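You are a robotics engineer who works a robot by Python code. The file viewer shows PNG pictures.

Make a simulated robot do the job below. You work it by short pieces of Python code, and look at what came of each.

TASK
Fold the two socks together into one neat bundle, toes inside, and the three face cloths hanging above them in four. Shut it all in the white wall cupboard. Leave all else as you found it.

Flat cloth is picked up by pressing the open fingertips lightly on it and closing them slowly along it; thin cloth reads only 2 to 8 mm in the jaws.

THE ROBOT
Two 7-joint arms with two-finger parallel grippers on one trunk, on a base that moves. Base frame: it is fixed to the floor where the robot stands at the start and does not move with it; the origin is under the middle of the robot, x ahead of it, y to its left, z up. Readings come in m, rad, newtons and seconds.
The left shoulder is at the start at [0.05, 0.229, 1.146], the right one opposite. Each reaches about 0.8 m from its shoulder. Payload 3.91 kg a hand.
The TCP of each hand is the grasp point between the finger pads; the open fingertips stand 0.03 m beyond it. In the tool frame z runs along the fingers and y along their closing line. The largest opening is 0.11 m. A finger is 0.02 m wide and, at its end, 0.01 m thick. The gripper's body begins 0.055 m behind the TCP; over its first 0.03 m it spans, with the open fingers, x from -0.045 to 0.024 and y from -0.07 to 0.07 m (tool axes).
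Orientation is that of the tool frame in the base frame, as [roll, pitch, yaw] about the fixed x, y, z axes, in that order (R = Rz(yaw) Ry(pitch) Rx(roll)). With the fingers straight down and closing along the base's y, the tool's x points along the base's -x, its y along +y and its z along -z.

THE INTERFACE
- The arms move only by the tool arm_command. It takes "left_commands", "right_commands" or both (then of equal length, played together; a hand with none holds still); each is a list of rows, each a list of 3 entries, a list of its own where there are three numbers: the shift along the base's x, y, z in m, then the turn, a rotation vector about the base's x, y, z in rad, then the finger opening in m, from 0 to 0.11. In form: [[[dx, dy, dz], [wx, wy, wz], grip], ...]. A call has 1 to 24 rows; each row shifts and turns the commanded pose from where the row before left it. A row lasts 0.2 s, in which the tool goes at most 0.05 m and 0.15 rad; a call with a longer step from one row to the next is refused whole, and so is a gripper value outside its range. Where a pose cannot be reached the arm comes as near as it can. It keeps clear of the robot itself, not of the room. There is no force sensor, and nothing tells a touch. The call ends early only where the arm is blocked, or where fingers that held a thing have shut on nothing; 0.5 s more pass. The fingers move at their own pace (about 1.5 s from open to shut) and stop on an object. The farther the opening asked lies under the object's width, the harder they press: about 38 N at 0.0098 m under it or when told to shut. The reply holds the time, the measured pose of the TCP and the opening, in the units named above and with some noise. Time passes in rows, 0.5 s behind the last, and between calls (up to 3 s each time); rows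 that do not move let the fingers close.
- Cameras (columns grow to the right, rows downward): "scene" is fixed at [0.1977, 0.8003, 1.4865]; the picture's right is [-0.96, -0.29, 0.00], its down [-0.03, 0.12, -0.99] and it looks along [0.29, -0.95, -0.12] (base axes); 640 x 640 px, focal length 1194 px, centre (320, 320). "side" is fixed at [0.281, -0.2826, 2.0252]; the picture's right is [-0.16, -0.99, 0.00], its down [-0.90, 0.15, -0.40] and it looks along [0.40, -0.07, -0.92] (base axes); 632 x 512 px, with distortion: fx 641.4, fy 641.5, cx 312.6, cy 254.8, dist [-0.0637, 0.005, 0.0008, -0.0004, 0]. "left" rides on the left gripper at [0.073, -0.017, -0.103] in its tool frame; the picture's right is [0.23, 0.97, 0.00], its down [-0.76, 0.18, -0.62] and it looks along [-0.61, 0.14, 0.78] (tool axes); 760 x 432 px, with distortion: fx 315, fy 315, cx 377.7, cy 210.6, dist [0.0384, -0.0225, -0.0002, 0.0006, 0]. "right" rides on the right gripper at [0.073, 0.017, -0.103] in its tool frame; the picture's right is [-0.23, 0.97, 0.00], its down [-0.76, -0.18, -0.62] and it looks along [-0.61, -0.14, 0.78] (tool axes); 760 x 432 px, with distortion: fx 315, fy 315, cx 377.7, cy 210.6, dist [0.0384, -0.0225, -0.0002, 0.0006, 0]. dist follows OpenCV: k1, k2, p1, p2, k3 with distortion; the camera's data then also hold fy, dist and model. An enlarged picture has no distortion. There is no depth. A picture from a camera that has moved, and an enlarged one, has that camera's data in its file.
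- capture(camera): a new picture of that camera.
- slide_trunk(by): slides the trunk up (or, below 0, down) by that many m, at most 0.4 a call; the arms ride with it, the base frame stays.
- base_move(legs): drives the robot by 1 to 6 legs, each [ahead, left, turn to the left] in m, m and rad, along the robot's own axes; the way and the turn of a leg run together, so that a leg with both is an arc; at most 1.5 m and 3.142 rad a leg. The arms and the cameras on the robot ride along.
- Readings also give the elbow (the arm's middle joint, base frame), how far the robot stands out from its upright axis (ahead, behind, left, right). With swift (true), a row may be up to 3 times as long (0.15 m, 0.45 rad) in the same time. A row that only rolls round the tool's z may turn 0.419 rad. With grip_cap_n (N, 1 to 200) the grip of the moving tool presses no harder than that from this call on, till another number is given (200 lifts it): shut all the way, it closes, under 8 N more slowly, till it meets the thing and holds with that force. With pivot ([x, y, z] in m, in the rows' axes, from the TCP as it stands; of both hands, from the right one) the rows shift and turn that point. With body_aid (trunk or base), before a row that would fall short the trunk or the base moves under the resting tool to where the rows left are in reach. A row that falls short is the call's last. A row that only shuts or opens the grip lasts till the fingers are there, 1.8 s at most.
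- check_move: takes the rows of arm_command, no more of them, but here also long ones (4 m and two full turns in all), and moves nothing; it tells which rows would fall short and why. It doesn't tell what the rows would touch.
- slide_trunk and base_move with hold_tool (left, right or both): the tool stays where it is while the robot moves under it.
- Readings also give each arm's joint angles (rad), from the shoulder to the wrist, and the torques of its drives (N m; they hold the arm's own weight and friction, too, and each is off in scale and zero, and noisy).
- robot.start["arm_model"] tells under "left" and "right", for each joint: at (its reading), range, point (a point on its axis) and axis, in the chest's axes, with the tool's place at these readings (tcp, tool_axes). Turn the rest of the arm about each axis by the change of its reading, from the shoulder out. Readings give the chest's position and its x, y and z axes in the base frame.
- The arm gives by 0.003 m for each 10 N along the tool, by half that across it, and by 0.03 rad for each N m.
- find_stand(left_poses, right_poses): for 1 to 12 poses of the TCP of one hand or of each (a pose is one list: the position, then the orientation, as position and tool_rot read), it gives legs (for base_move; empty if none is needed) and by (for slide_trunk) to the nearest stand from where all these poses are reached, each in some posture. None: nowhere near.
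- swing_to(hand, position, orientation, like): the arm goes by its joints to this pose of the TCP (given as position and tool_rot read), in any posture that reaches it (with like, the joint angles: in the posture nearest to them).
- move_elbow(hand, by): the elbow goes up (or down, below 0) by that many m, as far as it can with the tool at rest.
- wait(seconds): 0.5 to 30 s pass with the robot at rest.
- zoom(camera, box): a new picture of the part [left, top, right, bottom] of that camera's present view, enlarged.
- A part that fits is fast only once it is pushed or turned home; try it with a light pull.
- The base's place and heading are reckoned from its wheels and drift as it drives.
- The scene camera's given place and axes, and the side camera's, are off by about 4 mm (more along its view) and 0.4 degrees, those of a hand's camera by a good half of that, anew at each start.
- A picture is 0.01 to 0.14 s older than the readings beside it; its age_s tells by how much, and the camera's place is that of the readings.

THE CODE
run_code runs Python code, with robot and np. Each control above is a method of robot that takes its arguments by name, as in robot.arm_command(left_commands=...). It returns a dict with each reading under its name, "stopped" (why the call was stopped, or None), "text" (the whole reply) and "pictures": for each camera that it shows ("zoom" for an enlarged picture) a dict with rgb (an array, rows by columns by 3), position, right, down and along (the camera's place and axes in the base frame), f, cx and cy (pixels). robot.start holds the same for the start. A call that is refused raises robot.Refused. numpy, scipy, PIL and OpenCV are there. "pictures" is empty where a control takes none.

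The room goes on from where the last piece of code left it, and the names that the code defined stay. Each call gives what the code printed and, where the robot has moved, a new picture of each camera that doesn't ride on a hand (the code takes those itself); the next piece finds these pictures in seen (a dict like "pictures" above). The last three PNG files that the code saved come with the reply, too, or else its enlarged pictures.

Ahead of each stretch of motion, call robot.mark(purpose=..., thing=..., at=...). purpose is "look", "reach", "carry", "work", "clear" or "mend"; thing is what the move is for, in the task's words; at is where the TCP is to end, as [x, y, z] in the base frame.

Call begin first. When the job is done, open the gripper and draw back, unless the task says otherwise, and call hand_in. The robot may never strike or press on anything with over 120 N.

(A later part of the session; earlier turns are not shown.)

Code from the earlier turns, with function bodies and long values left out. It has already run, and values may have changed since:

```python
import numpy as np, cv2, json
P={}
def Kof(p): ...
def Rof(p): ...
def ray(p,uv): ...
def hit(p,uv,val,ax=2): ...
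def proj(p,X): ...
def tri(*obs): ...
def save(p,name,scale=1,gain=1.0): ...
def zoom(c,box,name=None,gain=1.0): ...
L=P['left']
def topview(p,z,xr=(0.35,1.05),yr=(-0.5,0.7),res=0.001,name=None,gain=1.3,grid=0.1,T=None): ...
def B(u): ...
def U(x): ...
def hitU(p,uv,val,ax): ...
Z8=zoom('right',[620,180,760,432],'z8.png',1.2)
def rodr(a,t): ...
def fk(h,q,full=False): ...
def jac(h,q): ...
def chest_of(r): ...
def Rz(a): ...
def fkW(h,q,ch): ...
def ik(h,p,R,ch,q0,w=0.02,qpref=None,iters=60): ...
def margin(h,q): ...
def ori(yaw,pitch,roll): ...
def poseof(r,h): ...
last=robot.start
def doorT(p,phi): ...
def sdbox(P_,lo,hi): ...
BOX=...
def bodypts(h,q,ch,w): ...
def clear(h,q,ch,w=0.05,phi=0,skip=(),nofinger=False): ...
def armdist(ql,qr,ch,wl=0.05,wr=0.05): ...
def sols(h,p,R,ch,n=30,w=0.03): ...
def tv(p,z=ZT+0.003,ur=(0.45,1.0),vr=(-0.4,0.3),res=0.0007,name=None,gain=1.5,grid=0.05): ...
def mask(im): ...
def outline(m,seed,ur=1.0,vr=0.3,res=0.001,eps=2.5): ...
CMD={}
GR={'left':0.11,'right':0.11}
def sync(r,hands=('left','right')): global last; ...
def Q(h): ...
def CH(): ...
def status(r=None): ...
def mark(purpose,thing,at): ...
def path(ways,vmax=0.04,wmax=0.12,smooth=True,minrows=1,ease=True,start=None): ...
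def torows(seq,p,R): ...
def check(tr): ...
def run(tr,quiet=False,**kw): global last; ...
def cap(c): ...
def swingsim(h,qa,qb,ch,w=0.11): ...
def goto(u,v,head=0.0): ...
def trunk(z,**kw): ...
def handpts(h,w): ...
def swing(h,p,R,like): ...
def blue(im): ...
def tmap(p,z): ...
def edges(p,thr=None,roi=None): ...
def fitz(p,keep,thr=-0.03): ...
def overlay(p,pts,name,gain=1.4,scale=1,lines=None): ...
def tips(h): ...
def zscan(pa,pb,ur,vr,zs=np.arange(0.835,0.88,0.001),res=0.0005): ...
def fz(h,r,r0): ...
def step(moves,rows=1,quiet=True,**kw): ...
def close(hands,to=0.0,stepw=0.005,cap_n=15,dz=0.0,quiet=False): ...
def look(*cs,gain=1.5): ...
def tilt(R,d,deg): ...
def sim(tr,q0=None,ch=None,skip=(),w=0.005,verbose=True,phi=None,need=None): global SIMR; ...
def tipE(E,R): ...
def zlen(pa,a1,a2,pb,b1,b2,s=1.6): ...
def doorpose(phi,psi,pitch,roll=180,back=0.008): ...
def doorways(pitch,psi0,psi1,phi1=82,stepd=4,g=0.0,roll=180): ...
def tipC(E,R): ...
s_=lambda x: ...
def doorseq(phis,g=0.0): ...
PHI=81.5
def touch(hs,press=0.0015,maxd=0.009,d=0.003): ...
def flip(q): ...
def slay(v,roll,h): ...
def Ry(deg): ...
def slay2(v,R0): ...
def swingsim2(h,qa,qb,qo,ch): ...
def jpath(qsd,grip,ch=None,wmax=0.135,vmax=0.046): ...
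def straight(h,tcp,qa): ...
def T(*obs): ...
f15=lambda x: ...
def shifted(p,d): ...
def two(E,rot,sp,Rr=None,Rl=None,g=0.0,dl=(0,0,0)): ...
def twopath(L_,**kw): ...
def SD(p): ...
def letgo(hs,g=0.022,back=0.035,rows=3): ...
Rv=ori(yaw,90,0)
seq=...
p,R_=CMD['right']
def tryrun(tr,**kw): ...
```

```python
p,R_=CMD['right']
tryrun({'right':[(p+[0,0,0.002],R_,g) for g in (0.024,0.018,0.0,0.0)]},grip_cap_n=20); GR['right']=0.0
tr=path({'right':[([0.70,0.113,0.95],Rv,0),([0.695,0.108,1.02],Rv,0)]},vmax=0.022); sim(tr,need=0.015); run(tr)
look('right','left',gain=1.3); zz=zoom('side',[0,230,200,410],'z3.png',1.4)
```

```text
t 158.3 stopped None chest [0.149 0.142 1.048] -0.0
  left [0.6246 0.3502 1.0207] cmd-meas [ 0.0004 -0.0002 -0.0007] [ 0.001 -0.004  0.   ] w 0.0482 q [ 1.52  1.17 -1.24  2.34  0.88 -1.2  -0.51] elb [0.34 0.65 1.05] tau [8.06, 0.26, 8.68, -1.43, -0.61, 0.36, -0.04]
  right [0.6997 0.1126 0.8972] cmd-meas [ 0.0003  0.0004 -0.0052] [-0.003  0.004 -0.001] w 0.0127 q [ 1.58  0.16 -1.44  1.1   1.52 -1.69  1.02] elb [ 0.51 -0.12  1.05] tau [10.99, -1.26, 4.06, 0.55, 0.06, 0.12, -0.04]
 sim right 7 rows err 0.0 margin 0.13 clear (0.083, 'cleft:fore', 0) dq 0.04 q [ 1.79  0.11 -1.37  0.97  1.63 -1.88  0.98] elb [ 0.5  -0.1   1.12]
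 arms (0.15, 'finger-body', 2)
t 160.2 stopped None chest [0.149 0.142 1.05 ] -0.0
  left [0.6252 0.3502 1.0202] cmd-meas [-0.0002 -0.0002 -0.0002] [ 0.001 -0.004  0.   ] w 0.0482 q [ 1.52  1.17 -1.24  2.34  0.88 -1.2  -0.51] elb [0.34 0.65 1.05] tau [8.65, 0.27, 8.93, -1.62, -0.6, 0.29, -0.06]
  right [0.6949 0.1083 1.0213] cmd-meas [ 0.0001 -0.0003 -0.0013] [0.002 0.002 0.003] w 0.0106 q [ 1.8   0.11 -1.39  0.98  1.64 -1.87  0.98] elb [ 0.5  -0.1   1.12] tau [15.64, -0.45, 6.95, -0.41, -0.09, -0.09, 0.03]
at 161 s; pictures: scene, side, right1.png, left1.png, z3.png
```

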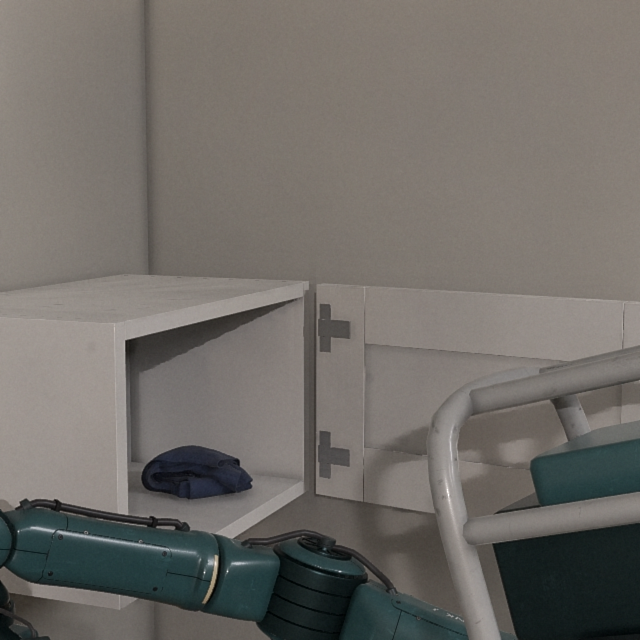

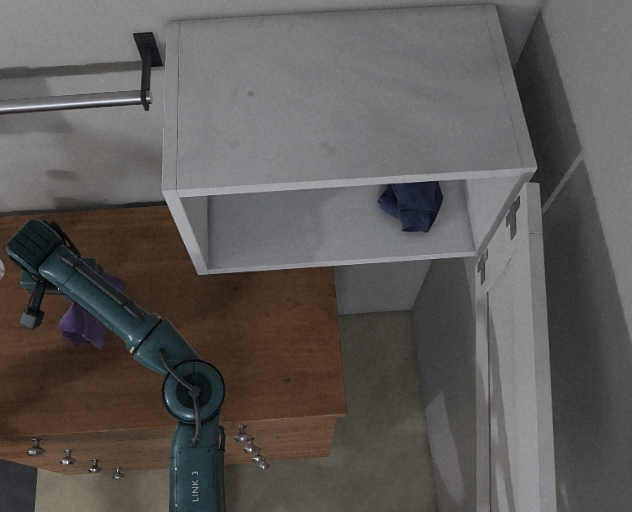

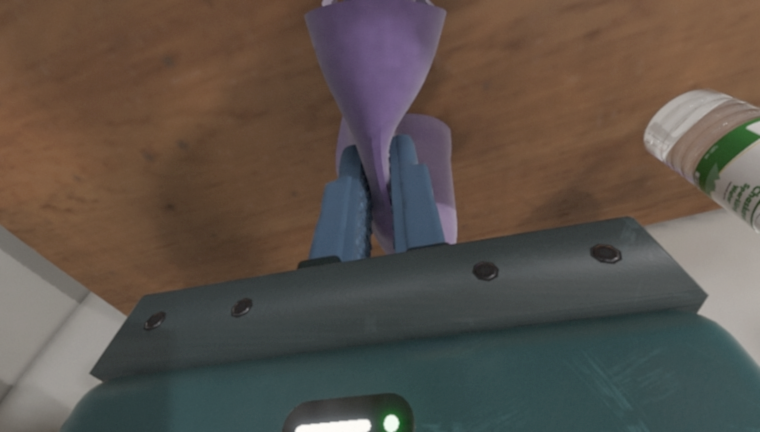

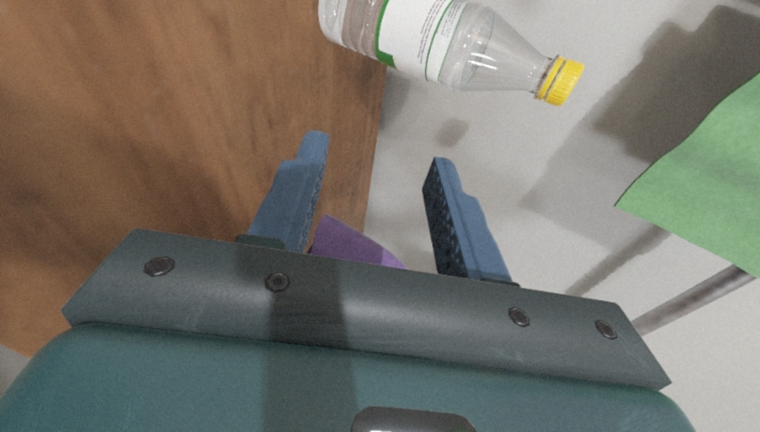

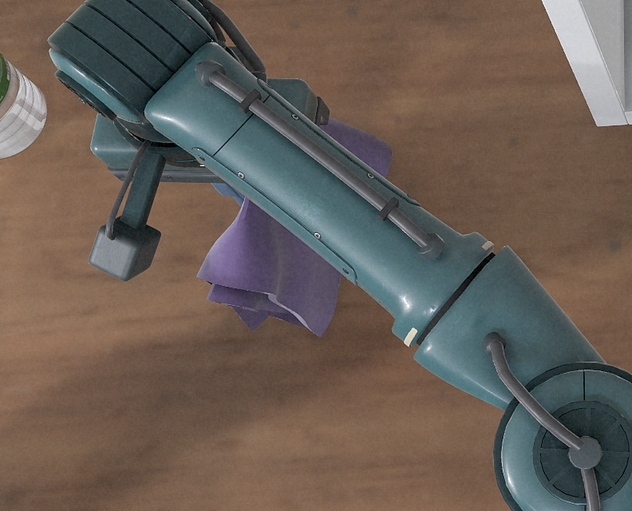

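```python
def Rc_(pitch,yaw=0): return ori(yaw,pitch,-90)
W=[([0.665,0.065,1.08],ori(-2,78,-45),0),(tipC([0.645,-0.03,1.14],Rc_(55)),ori(2,55,-85),0),(tipC([0.645,-0.14,1.20],Rc_(32)),Rc_(32),0),(tipC([0.655,-0.20,1.23],Rc_(15)),Rc_(15),0)]
tr=path({'right':W},vmax=0.035,wmax=0.12); qs=sim(tr,need=0.015)
W2=[(tipC([0.75,-0.203,1.228],Rc_(8)),Rc_(8),0),(tipC([0.84,-0.203,1.222],Rc_(8)),Rc_(8),0),(tipC([0.815,-0.203,1.175],Rc_(20)),Rc_(20),0),(tipC([0.77,-0.203,1.124],Rc_(42)),Rc_(42),0)]
sim(path({'right':W2},start={'right':tr['right'][-1]}),q0=qs)
mark('carry','purple face cloth',W2[-1][0]); run(tr); look('right',gain=1.3); zs_=zoom('scene',[60,330,370,640]); overlay(zs_,tips('right'),'z1.png',gain=1.6); zoom('side',[150,200,330,380],'z2.png',1.4);
```

```text
sim right 22 rows err 0.0 margin 0.14 clear (0.039, 'door:upper', 21) dq 0.13 q [ 1.99  1.29 -1.17  2.02  1.15 -1.27 -0.82] elb [ 0.29 -0.38  1.1 ]
 arms (0.151, 'body-body', 1)
 sim right 11 rows err 0.0 margin 0.53 clear (0.022, 'ctop:body', 3) dq 0.18 q [ 1.9   0.96 -1.33  1.48  1.3  -1.37 -1.06] elb [ 0.38 -0.33  1.12]
 arms (0.328, 'upper-upper', 0)
t 166.0 stopped None chest [0.149 0.142 1.049] -0.0
  left [0.6252 0.3501 1.0203] cmd-meas [-0.0002 -0.0001 -0.0003] [ 0.001 -0.004  0.   ] w 0.0482 q [ 1.52  1.17 -1.24  2.34  0.88 -1.2  -0.51] elb [0.34 0.65 1.05] tau [7.83, -0.07, 8.88, -1.17, -0.61, 0.32, -0.03]
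  right [ 0.6255 -0.1998  1.238 ] cmd-meas [ 0.0005 -0.0002 -0.0002] [ 0.003  0.006 -0.001] w 0.0098 q [ 2.02  1.29 -1.2   2.02  1.16 -1.25 -0.82] elb [ 0.29 -0.38  1.1 ] tau [7.31, -3.77, 7.0, -2.69, -0.6, 0.59, -0.02]
at 167 s; pictures: scene, side, right1.png, z1.png, z2.png
```

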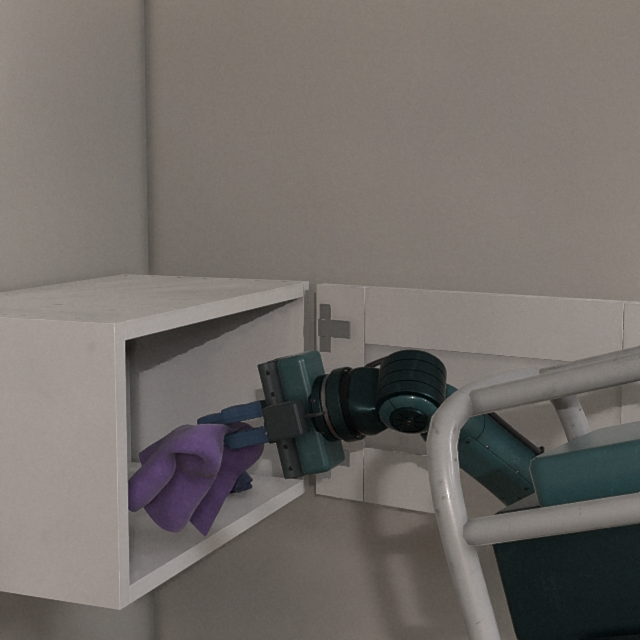

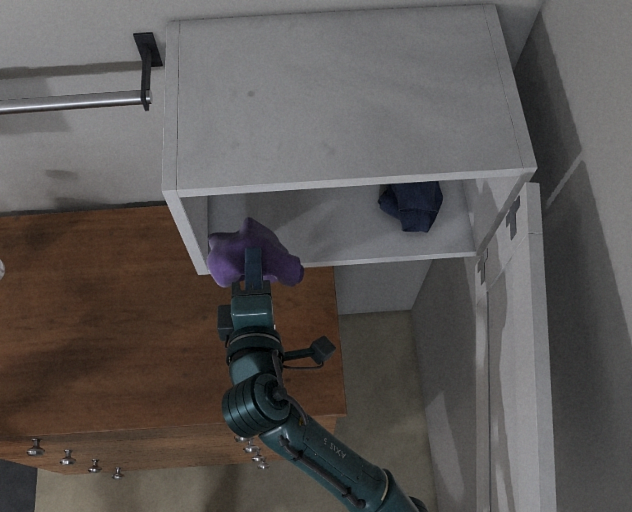

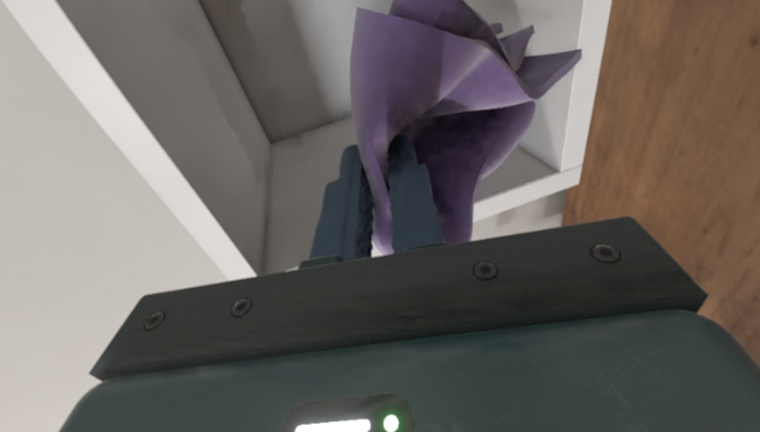

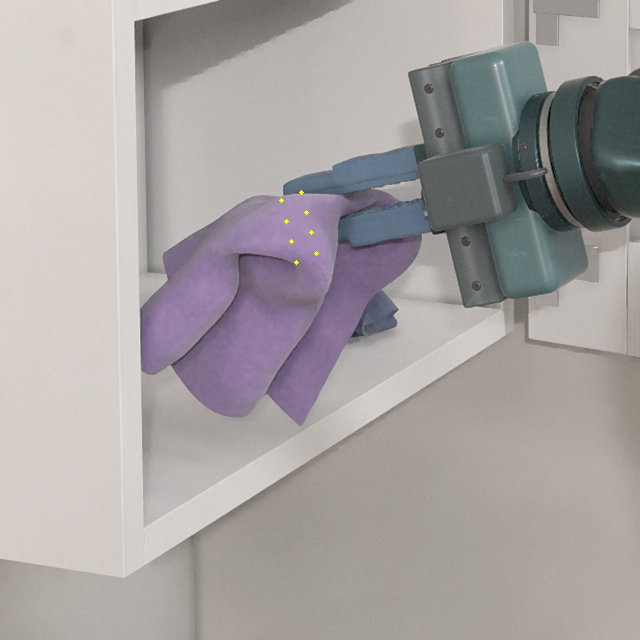

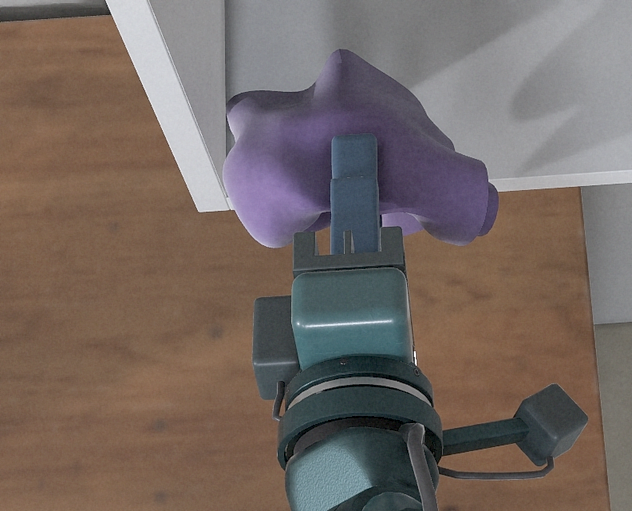

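```python
v=-0.212
W2=[(tipC([0.75,v,1.235],Rc_(6)),Rc_(6),0),(tipC([0.875,v,1.228],Rc_(6)),Rc_(6),0),(tipC([0.865,v,1.195],Rc_(12)),Rc_(12),0),(tipC([0.83,v,1.158],Rc_(26)),Rc_(26),0),(tipC([0.785,v,1.126],Rc_(38)),Rc_(38),0)]
tr=path({'right':W2},vmax=[0.035,0.03,0.015,0.016,0.016],wmax=0.08); sim(tr,need=0.01)
mark('carry','purple face cloth',W2[-1][0]); run(tr); look('right',gain=1.5); zoom('scene',[110,400,340,630],'z1.png',1.6); zoom('side',[170,160,330,300],'z2.png',1.5);
```

```text
sim right 17 rows err 0.0 margin 0.53 clear (0.018, 'ctop:body', 4) dq 0.15 q [ 1.9   0.97 -1.36  1.46  1.28 -1.27 -1.07] elb [ 0.38 -0.33  1.12]
 arms (0.328, 'upper-upper', 0)
t 170.9 stopped None chest [0.149 0.142 1.049] -0.0
  left [0.6252 0.3501 1.0203] cmd-meas [-0.0002 -0.0001 -0.0003] [ 0.001 -0.004  0.   ] w 0.0482 q [ 1.52  1.17 -1.24  2.34  0.88 -1.2  -0.51] elb [0.34 0.65 1.05] tau [8.18, 0.04, 8.99, -1.16, -0.61, 0.35, -0.02]
  right [ 0.7619 -0.2119  1.1455] cmd-meas [-0.0006 -0.0001 -0.001 ] [0.002 0.003 0.002] w 0.0098 q [ 1.9   0.97 -1.36  1.46  1.27 -1.27 -1.07] elb [ 0.38 -0.33  1.12] tau [12.0, -2.75, 7.74, -0.71, -0.27, 0.37, -0.05]
at 171 s; pictures: scene, side, right1.png, z1.png, z2.png
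```

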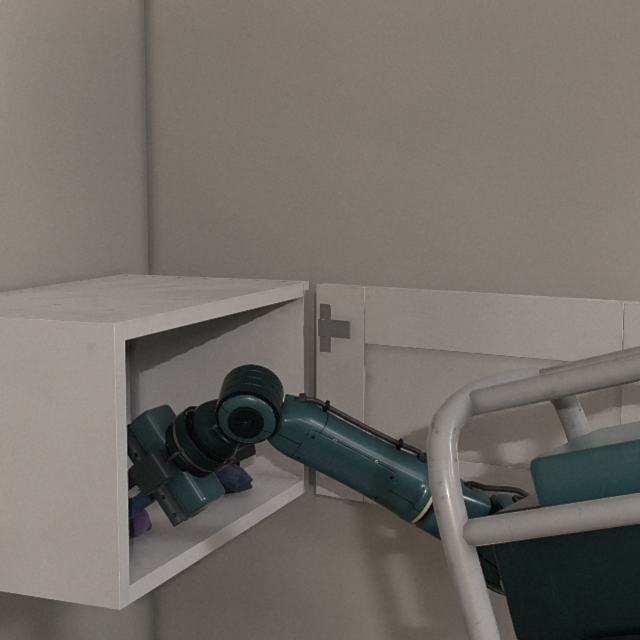

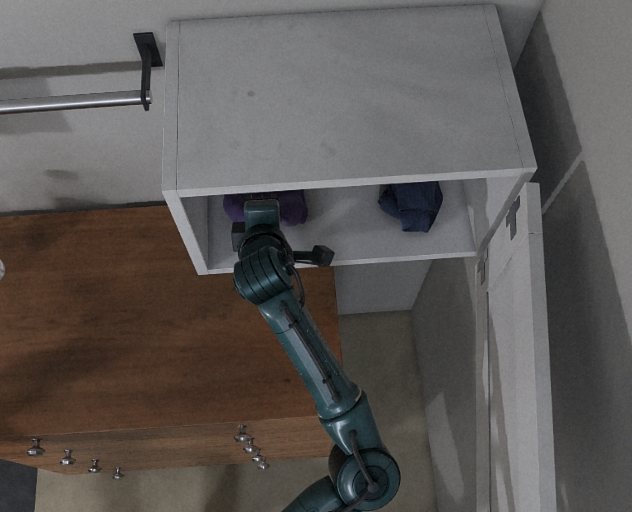

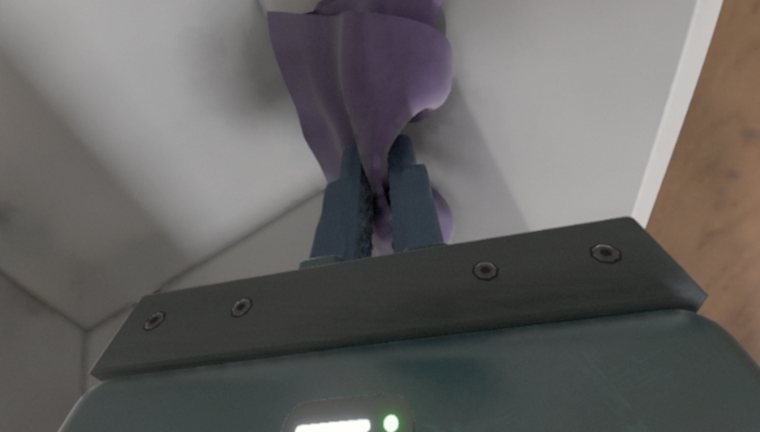

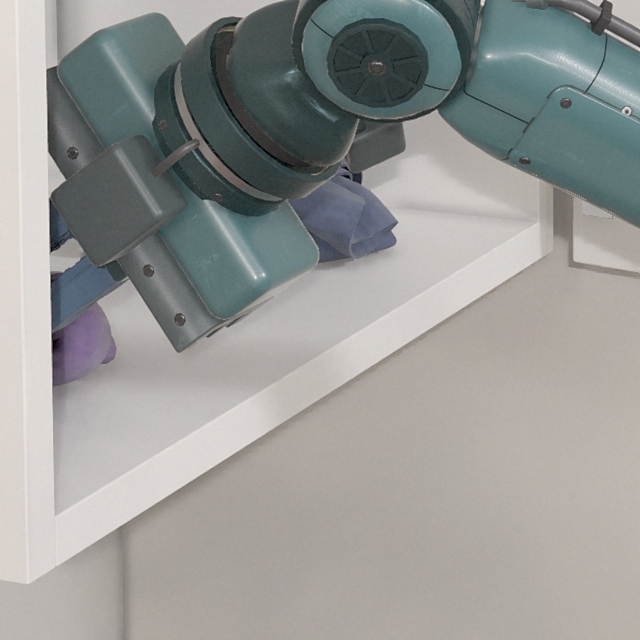

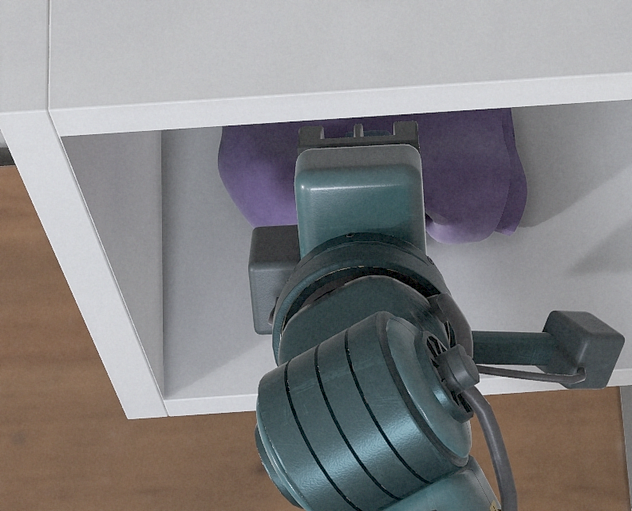

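```python
tr=path({'right':[(tipC([0.76,-0.2,1.125],Rc_(44)),Rc_(44),0)]},vmax=0.012,wmax=0.06); sim(tr,need=0.008); run(tr,quiet=True)
mark('clear','purple face cloth',[0.63,-0.2,1.22])
tr=letgo(['right'],g=0.03,back=0.045,rows=4); sim(tr,need=0.008); run(tr,quiet=True); look('right',gain=1.5); save(P['right_'],'z3.png',gain=1.5)
tr=path({'right':[(tipC([0.675,-0.19,1.17],Rc_(38)),Rc_(38),0.04),(tipC([0.66,-0.13,1.2],Rc_(25,-10)),Rc_(25,-10),0.05)]},vmax=0.03); sim(tr,need=0.01); run(tr)
look('right',gain=1.5); zoom('side',[180,165,320,285],'z2.png',1.5);
```

```text
sim right 4 rows err 0.0 margin 0.6 clear (0.031, 'cbot:body', 0) dq 0.05 q [ 1.94  0.96 -1.36  1.48  1.34 -1.41 -1.05] elb [ 0.38 -0.33  1.12]
 arms (0.328, 'upper-upper', 0)
 sim right 6 rows err 0.0 margin 0.54 clear (0.031, 'cleft:body', 0) dq 0.05 q [ 1.99  1.04 -1.36  1.62  1.37 -1.46 -1.  ] elb [ 0.36 -0.34  1.13]
 arms (0.328, 'upper-upper', 0)
 sim right 6 rows err 0.0 margin 0.39 clear (0.031, 'cleft:body', 0) dq 0.16 q [ 2.1   0.99 -1.32  2.02  1.09 -1.61 -0.49] elb [ 0.36 -0.34  1.15]
 arms (0.328, 'upper-upper', 0)
t 175.8 stopped None chest [0.149 0.142 1.05 ] -0.0
  left [0.625  0.3501 1.0206] cmd-meas [ 0.     -0.0001 -0.0006] [ 0.001 -0.004  0.   ] w 0.0482 q [ 1.52  1.17 -1.24  2.34  0.88 -1.2  -0.51] elb [0.34 0.65 1.05] tau [7.97, 0.51, 8.92, -1.36, -0.6, 0.34, -0.04]
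  right [ 0.6337 -0.1257  1.2132] cmd-meas [-0.0004  0.0004 -0.0005] [0.    0.002 0.001] w 0.0508 q [ 2.11  0.99 -1.32  2.01  1.09 -1.61 -0.5 ] elb [ 0.36 -0.34  1.15] tau [9.19, -3.21, 6.97, -3.33, -0.63, 0.31, -0.09]
at 176 s; pictures: scene, side, z3.png, right1.png, z2.png
```

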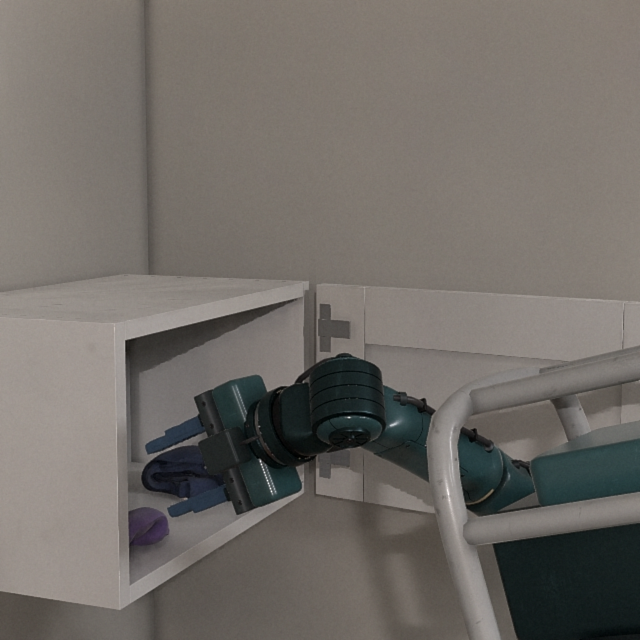

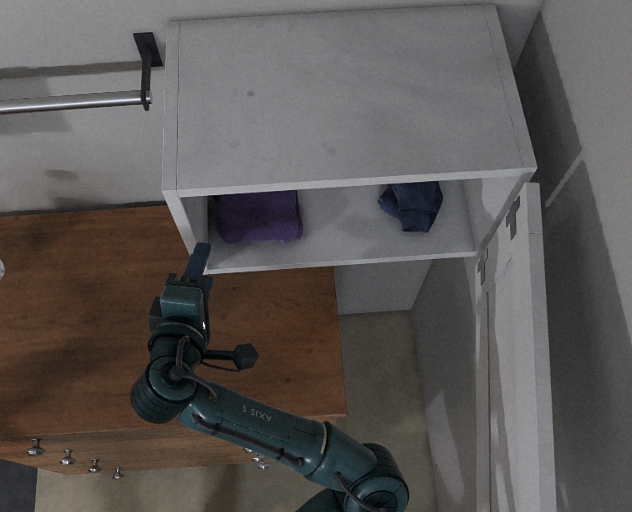

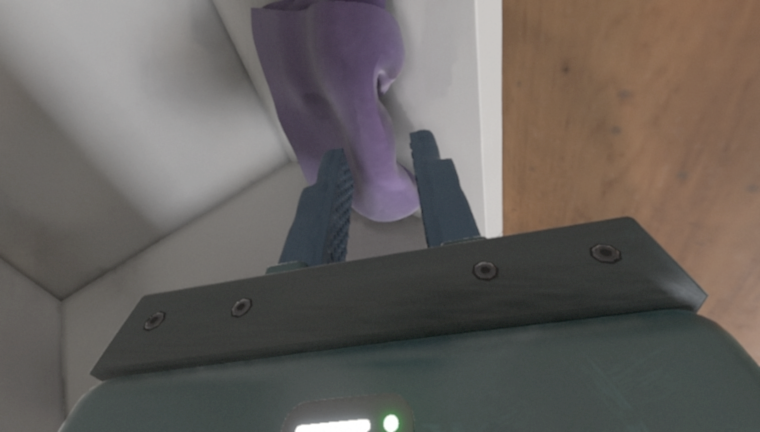

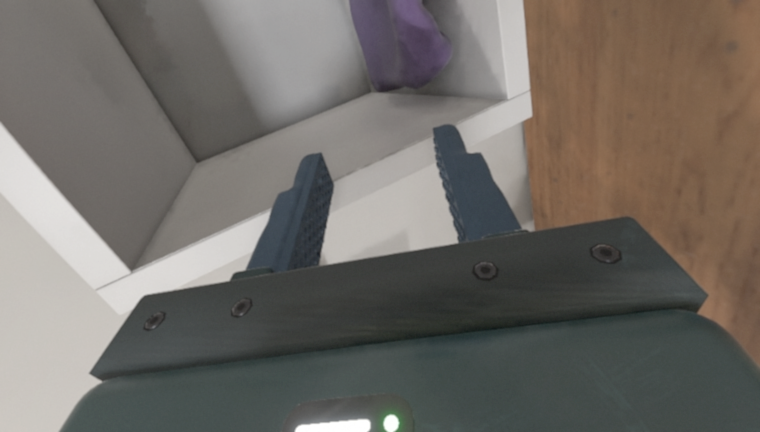

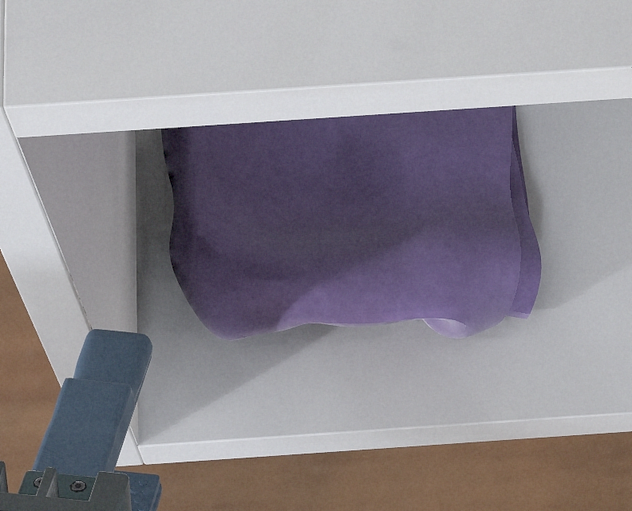

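```python
print('leg foot l4',hitU(P['l4'],(612,253),0,2),hitU(P['l4'],(735,284),0,2),'l3',hitU(P['l3'],(597,238),0,2),hitU(P['l3'],(745,204),0,2))
print('start left: leg',hitU(L,(722,60),0,2),'bin',hitU(L,(668,195),0,2),hitU(L,(725,145),0,2),'rug',hitU(L,(490,88),0,2),hitU(L,(655,195),0,2))
p=P['left_']
print('green: bottom R corner',T((P['lp'],(382,38)),(P['rs'],(429,174))),T((P['lp'],(382,38)),(p,(616,205))))
for x in [(640,180),(690,135),(720,105),(758,75)]: print(hitU(p,x,1.162,2))
print('bottle cap',T((p,(570,83)),(Z8,(698,184))))
```

```text
leg foot l4 [0.1245 1.4407 0.    ] [-0.4562  2.0319  0.    ] l3 [0.1283 1.4227 0.    ] [-0.452  1.448  0.   ]
start left: leg [0.1365 1.4451 0.    ] bin [0.7574 1.8162 0.    ] [0.4282 1.8316 0.    ] rug [0.5488 0.5663 0.    ] [0.7801 1.7474 0.    ]
green: bottom R corner (array([0.8379, 0.2466, 1.1611]), [0.0025, 0.0025]) (array([0.846 , 0.2458, 1.1624]), [0.0022, 0.0022])
[0.8519 0.2767 1.162 ]
[0.8457 0.3277 1.162 ]
[0.8459 0.3529 1.162 ]
[0.8349 0.3789 1.162 ]
bottle cap (array([0.8202, 0.3415, 1.0656]), [0.0033, 0.0033])
at 176 s; pictures: none, as the robot has not moved
```

```python
BOX['bottle']=([0.785,0.31,0.85],[0.86,0.39,1.072])
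Rg_r=ori(0,-35,-90); Rg_l=ori(0,-35,90)
ways={'right':[(tipC([0.675,-0.03,1.18],Rc_(12,0)),Rc_(12,0),0.05),(tipC([0.735,0.035,1.15],Rc_(-15,0)),Rc_(-15,0),0.05),(tipC([0.755,0.05,1.125],Rg_r),Rg_r,0.05)],
      'left':[(tipC([0.69,0.31,1.05],ori(-8,10,90)),ori(-8,10,90),0.05),(tipC([0.73,0.275,1.095],ori(-4,-15,90)),ori(-4,-15,90),0.05),(tipC([0.755,0.26,1.125],Rg_l),Rg_l,0.05)]}
tr=path(ways,vmax=0.045,wmax=0.135); qs=sim(tr,need=0.015)
print([min(clear(h,qs[h],(CH()[0]+[0,d,0],0.),0.05,PHI) for d in np.linspace(0,0.22,12)) for h in qs])
mark('reach','green face cloth',[0.73,0.268,1.108]); run(tr,quiet=True)
P['r_a']=cap('right'); P['l_a']=cap('left')
goto(0.15,0.36)
P['lp']=cap('left'); P['rp']=cap('right'); save(P['lp'],'left1.png',scale=1.5,gain=1.1); save(P['rp'],'right1.png',scale=1.5,gain=1.1); zoom('side',[180,165,320,285],'z2.png',1.5);
```

```text
sim right 10 rows err 0.0 margin 0.32 clear (0.078, 'cleft:cam', 7) dq 0.26 q [ 1.6   0.53 -1.77  1.83 -0.68 -1.46  0.31] elb [ 0.48 -0.23  1.05]
 sim left 10 rows err 0.0 margin 0.16 clear (0.068, 'bottle:body', 9) dq 0.2 q [ 1.27  0.62 -1.37  1.87 -0.84 -1.23  0.13] elb [0.45 0.53 0.98]
 arms (0.114, 'body-body', 9)
[(0.026, 'bottle:finger'), (0.041, 'bottle:finger')]
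t 180.9 stopped None chest [0.15 0.36 1.05] -0.002
  left [0.7328 0.4773 1.1081] cmd-meas [0. 0. 0.] [0. 0. 0.] w 0.0482 q [ 1.28  0.62 -1.39  1.86 -0.84 -1.23  0.14] elb [0.46 0.75 0.98] tau [11.54, -0.02, 10.13, 0.41, -0.62, -0.11, -0.04]
  right [0.7322 0.2671 1.1083] cmd-meas [0. 0. 0.] [0. 0. 0.] w 0.0508 q [ 1.6   0.54 -1.77  1.83 -0.68 -1.45  0.31] elb [ 0.48 -0.01  1.06] tau [13.49, -0.32, 8.96, 0.4, -0.7, -0.19, 0.01]
at 181 s; pictures: scene, side, left1.png, right1.png, z2.png
```

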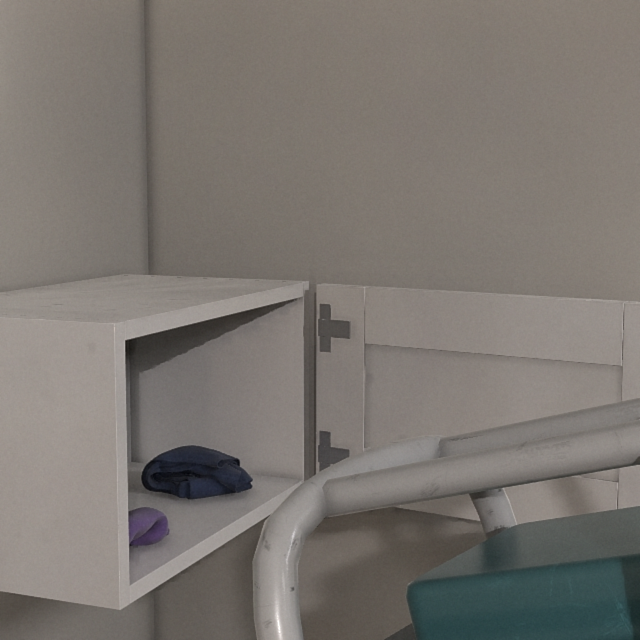

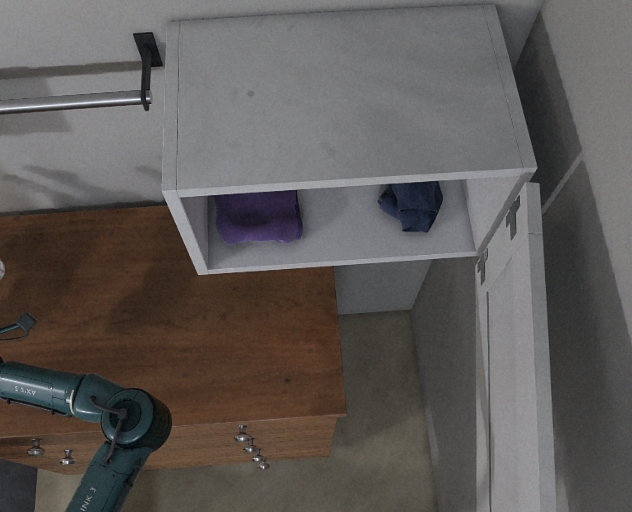

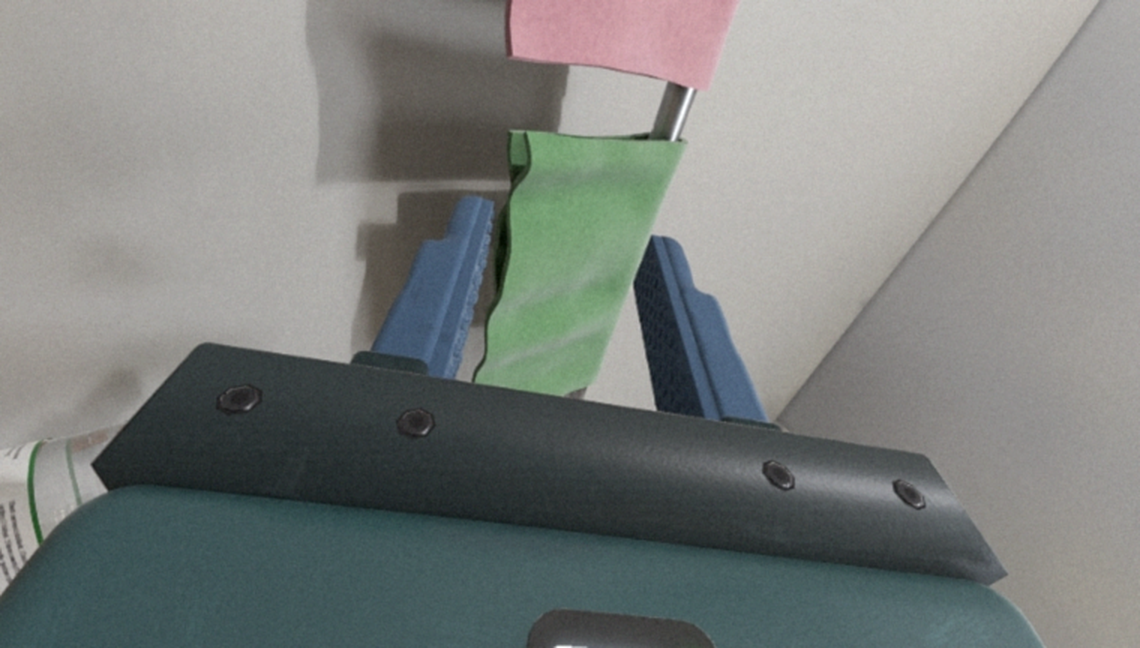

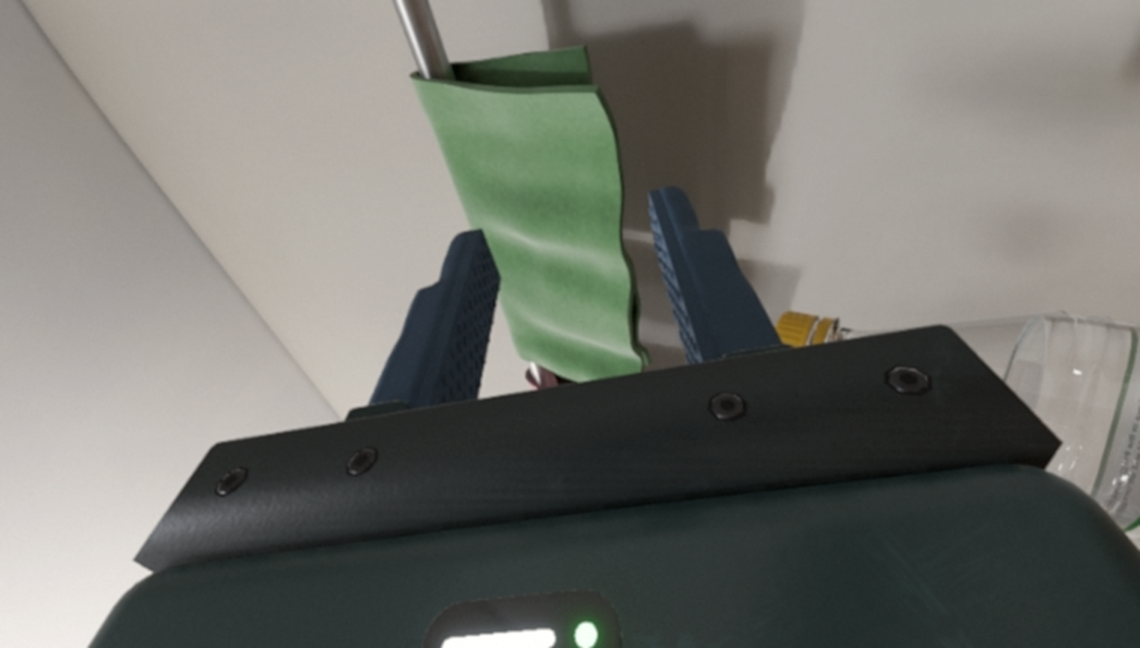

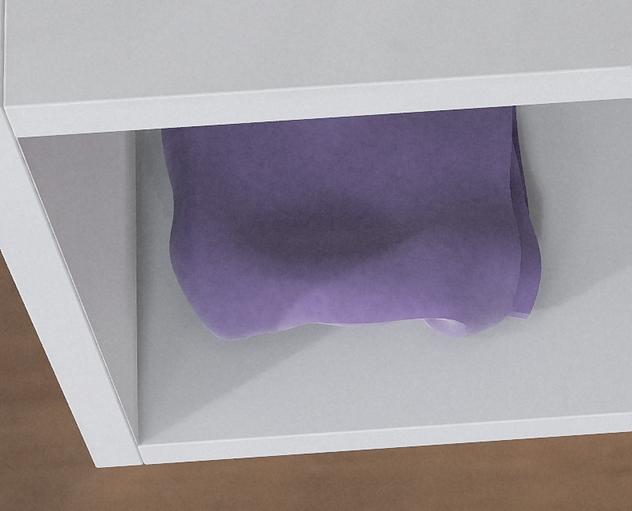

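```python
for u in (0.85,0.87): print(hitU(P['lp'],f15((527,135)),u,0),hitU(P['rp'],f15((597,92)),u,0))
tr=path({'right':[(tipC([0.80,0.266,1.152],Rg_r),Rg_r,0.05)],'left':[(tipC([0.805,0.462,1.165],Rg_l),Rg_l,0.05)]},vmax=0.03); sim(tr,need=0.012)
mark('reach','green face cloth',tipC([0.85,0.266,1.18],Rg_r)); run(tr,quiet=True)
P['lq']=cap('left'); P['rq']=cap('right')
def crop2(a,b,name,box=(250,0,530,290),s=2.0,gain=1.2):
    save(np.hstack([x['rgb'][box[1]:box[3],box[0]:box[2]] for x in(a,b)]),name,scale=s,gain=gain)
def c2(x,i,box=(250,0,530,290),s=2.0): return ((x[0]+0.5)/s-0.5-i*(box[2]-box[0])+box[0],(x[1]+0.5)/s-0.5+box[1])
crop2(P['lp'],P['lq'],'z1.png'); crop2(P['rp'],P['rq'],'z2.png')
```

```text
[0.85   0.4727 1.1677] [0.85   0.2507 1.1692]
[0.87   0.4645 1.1816] [0.87   0.2566 1.1831]
 sim right 4 rows err 0.0 margin 0.58 clear (0.017, 'bottle:body', 3) dq 0.06 q [ 1.64  0.49 -1.73  1.66 -0.64 -1.32  0.36] elb [0.48 0.   1.07]
 sim left 4 rows err 0.0 margin 0.68 clear (0.031, 'bottle:body', 3) dq 0.07 q [ 1.38  0.51 -1.35  1.65 -0.77 -1.12  0.15] elb [0.48 0.72 1.  ]
 arms (0.1, 'body-body', 3)
at 182 s; pictures: scene, side, z1.png, z2.png
```

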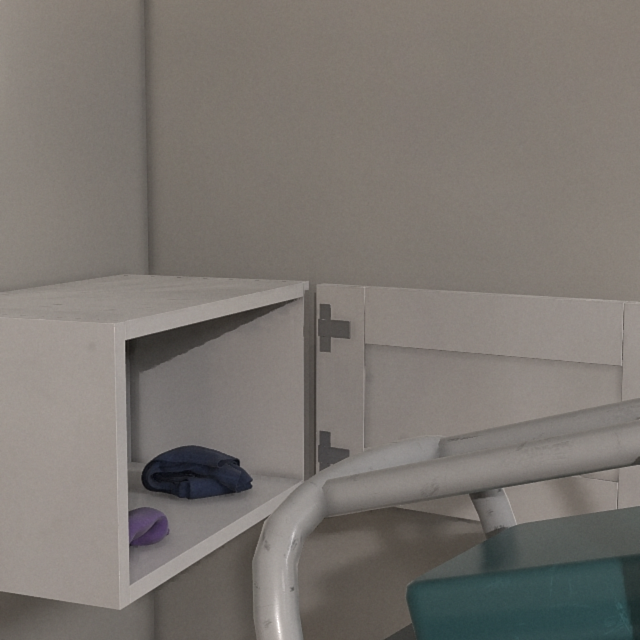

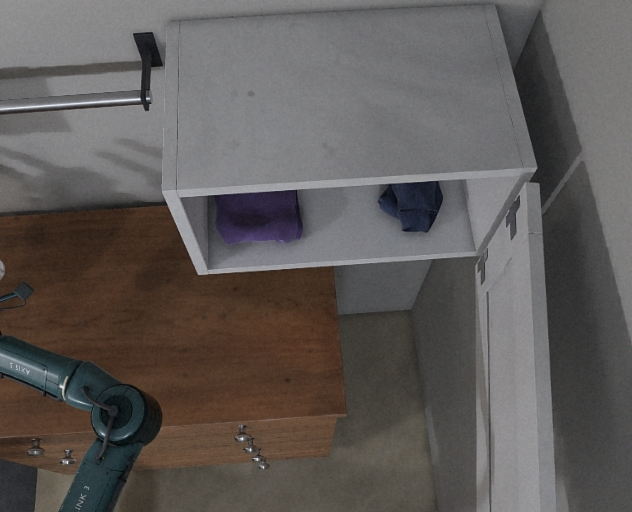

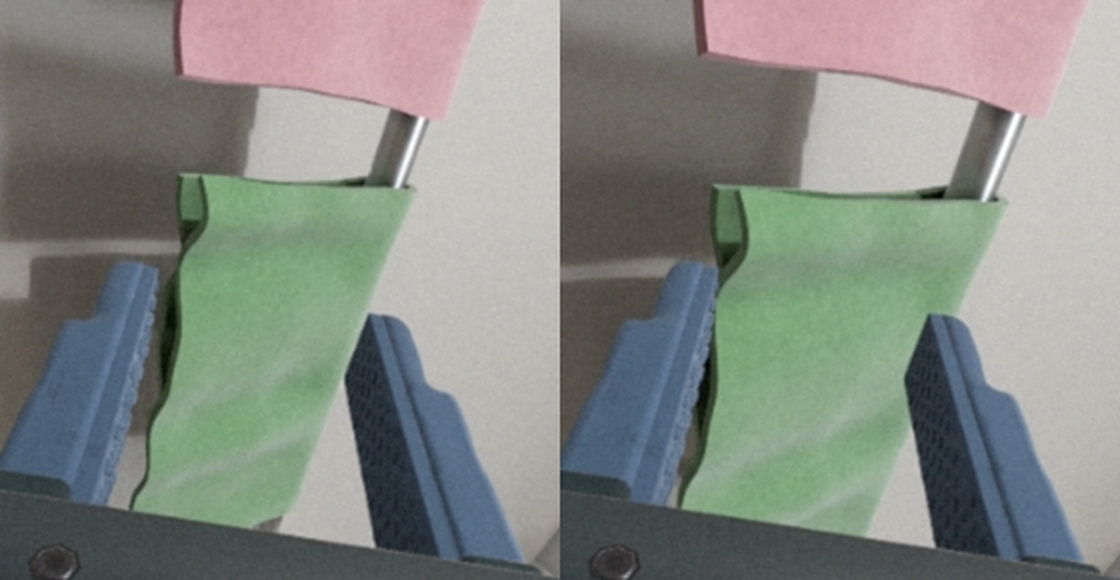

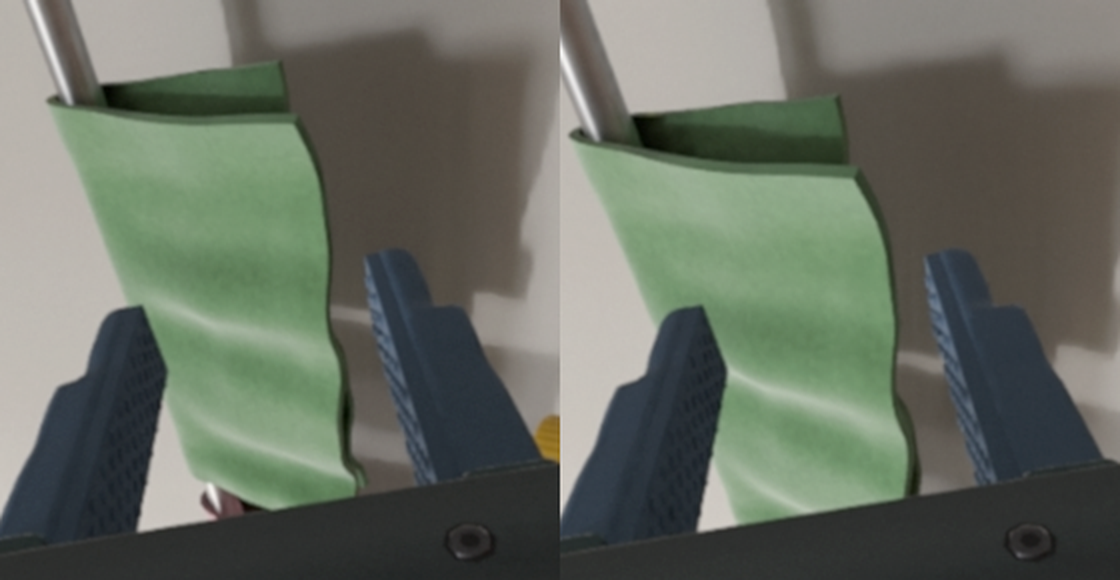

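```python
for nm,a,b,cam in [('FL',(203,178),(742,189),'l'),('BL',(180,174),(714,185),'l'),('FR',(294,122),(856,175),'r'),('BR',(278,62),(836,96),'r'),('pinkFR',(181,74),(706,53),'x')]:
    try:
        if cam=='x': cam='l'
        print(nm,T((P[cam+'p'],c2(a,0)),(P[cam+'q'],c2(b,1))))
    except Exception as e: print(nm,e)
```

```text
FL (array([0.8836, 0.4604, 1.1905]), [0.0005, 0.0005])
BL (array([0.8936, 0.4579, 1.1855]), [0.0003, 0.0003])
FR (array([0.8425, 0.2481, 1.1643]), [0.0005, 0.0005])
BR (array([0.8772, 0.2372, 1.1909]), [0.0004, 0.0004])
pinkFR (array([0.8594, 0.504 , 1.1586]), [0.0001, 0.0001])
at 182 s; pictures: none, as the robot has not moved
```

```python
look('left','right','scene',gain=1.3); status()
```

```text
t 182.2 stopped None chest [0.15  0.361 1.05 ] -0.002
  left [0.7802 0.4627 1.1476] cmd-meas [ 0.0003 -0.0007  0.0002] [0.    0.004 0.004] w 0.0482 q [ 1.37  0.51 -1.34  1.66 -0.78 -1.11  0.15] elb [0.48 0.72 1.  ] tau [13.08, 0.12, 10.19, 0.09, -0.55, -0.01, -0.04]
  right [0.7761 0.2663 1.1353] cmd-meas [-0.0007 -0.0003 -0.0005] [ 0.002 -0.    -0.001] w 0.0508 q [ 1.63  0.49 -1.72  1.66 -0.64 -1.31  0.35] elb [0.48 0.   1.06] tau [13.77, -0.65, 9.28, 0.03, -0.65, -0.31, -0.08]
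at 182 s; pictures: left1.png, right1.png, scene1.png
```

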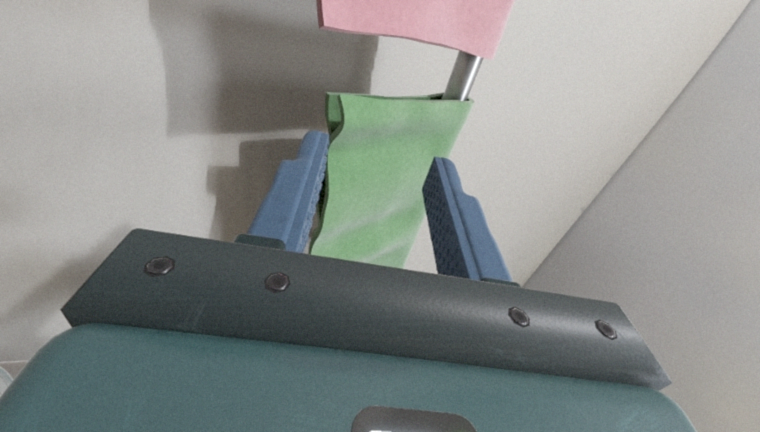

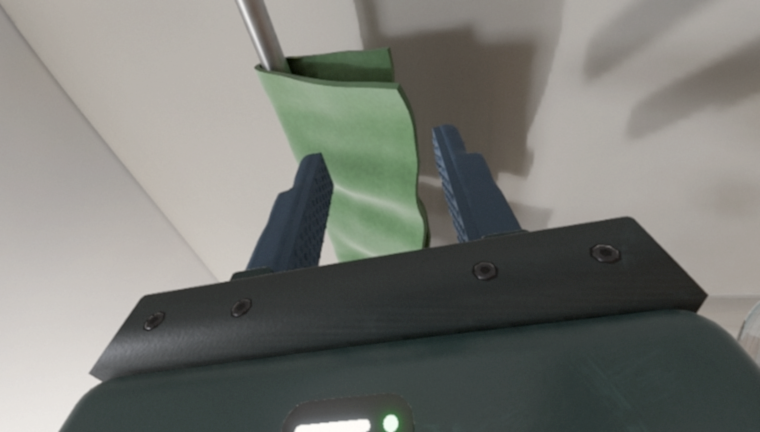

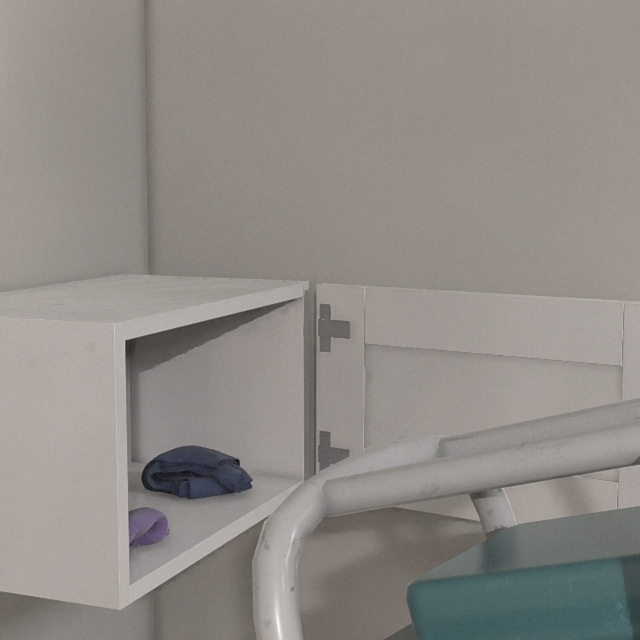

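```python
zl=zoom('left',[280,70,480,270],'zl.png',gain=1.3)
zr=zoom('right',[290,40,510,270],'zr.png',gain=1.3)
print(zl['rgb'].shape,zr['rgb'].shape)
crop2(P['lp'],P['lq'],'c.png',box=(280,60,440,280),s=3.5,gain=1.4)
```

```text
(434, 760, 3) (434, 760, 3)
at 182 s; pictures: zl.png, zr.png, c.png
```

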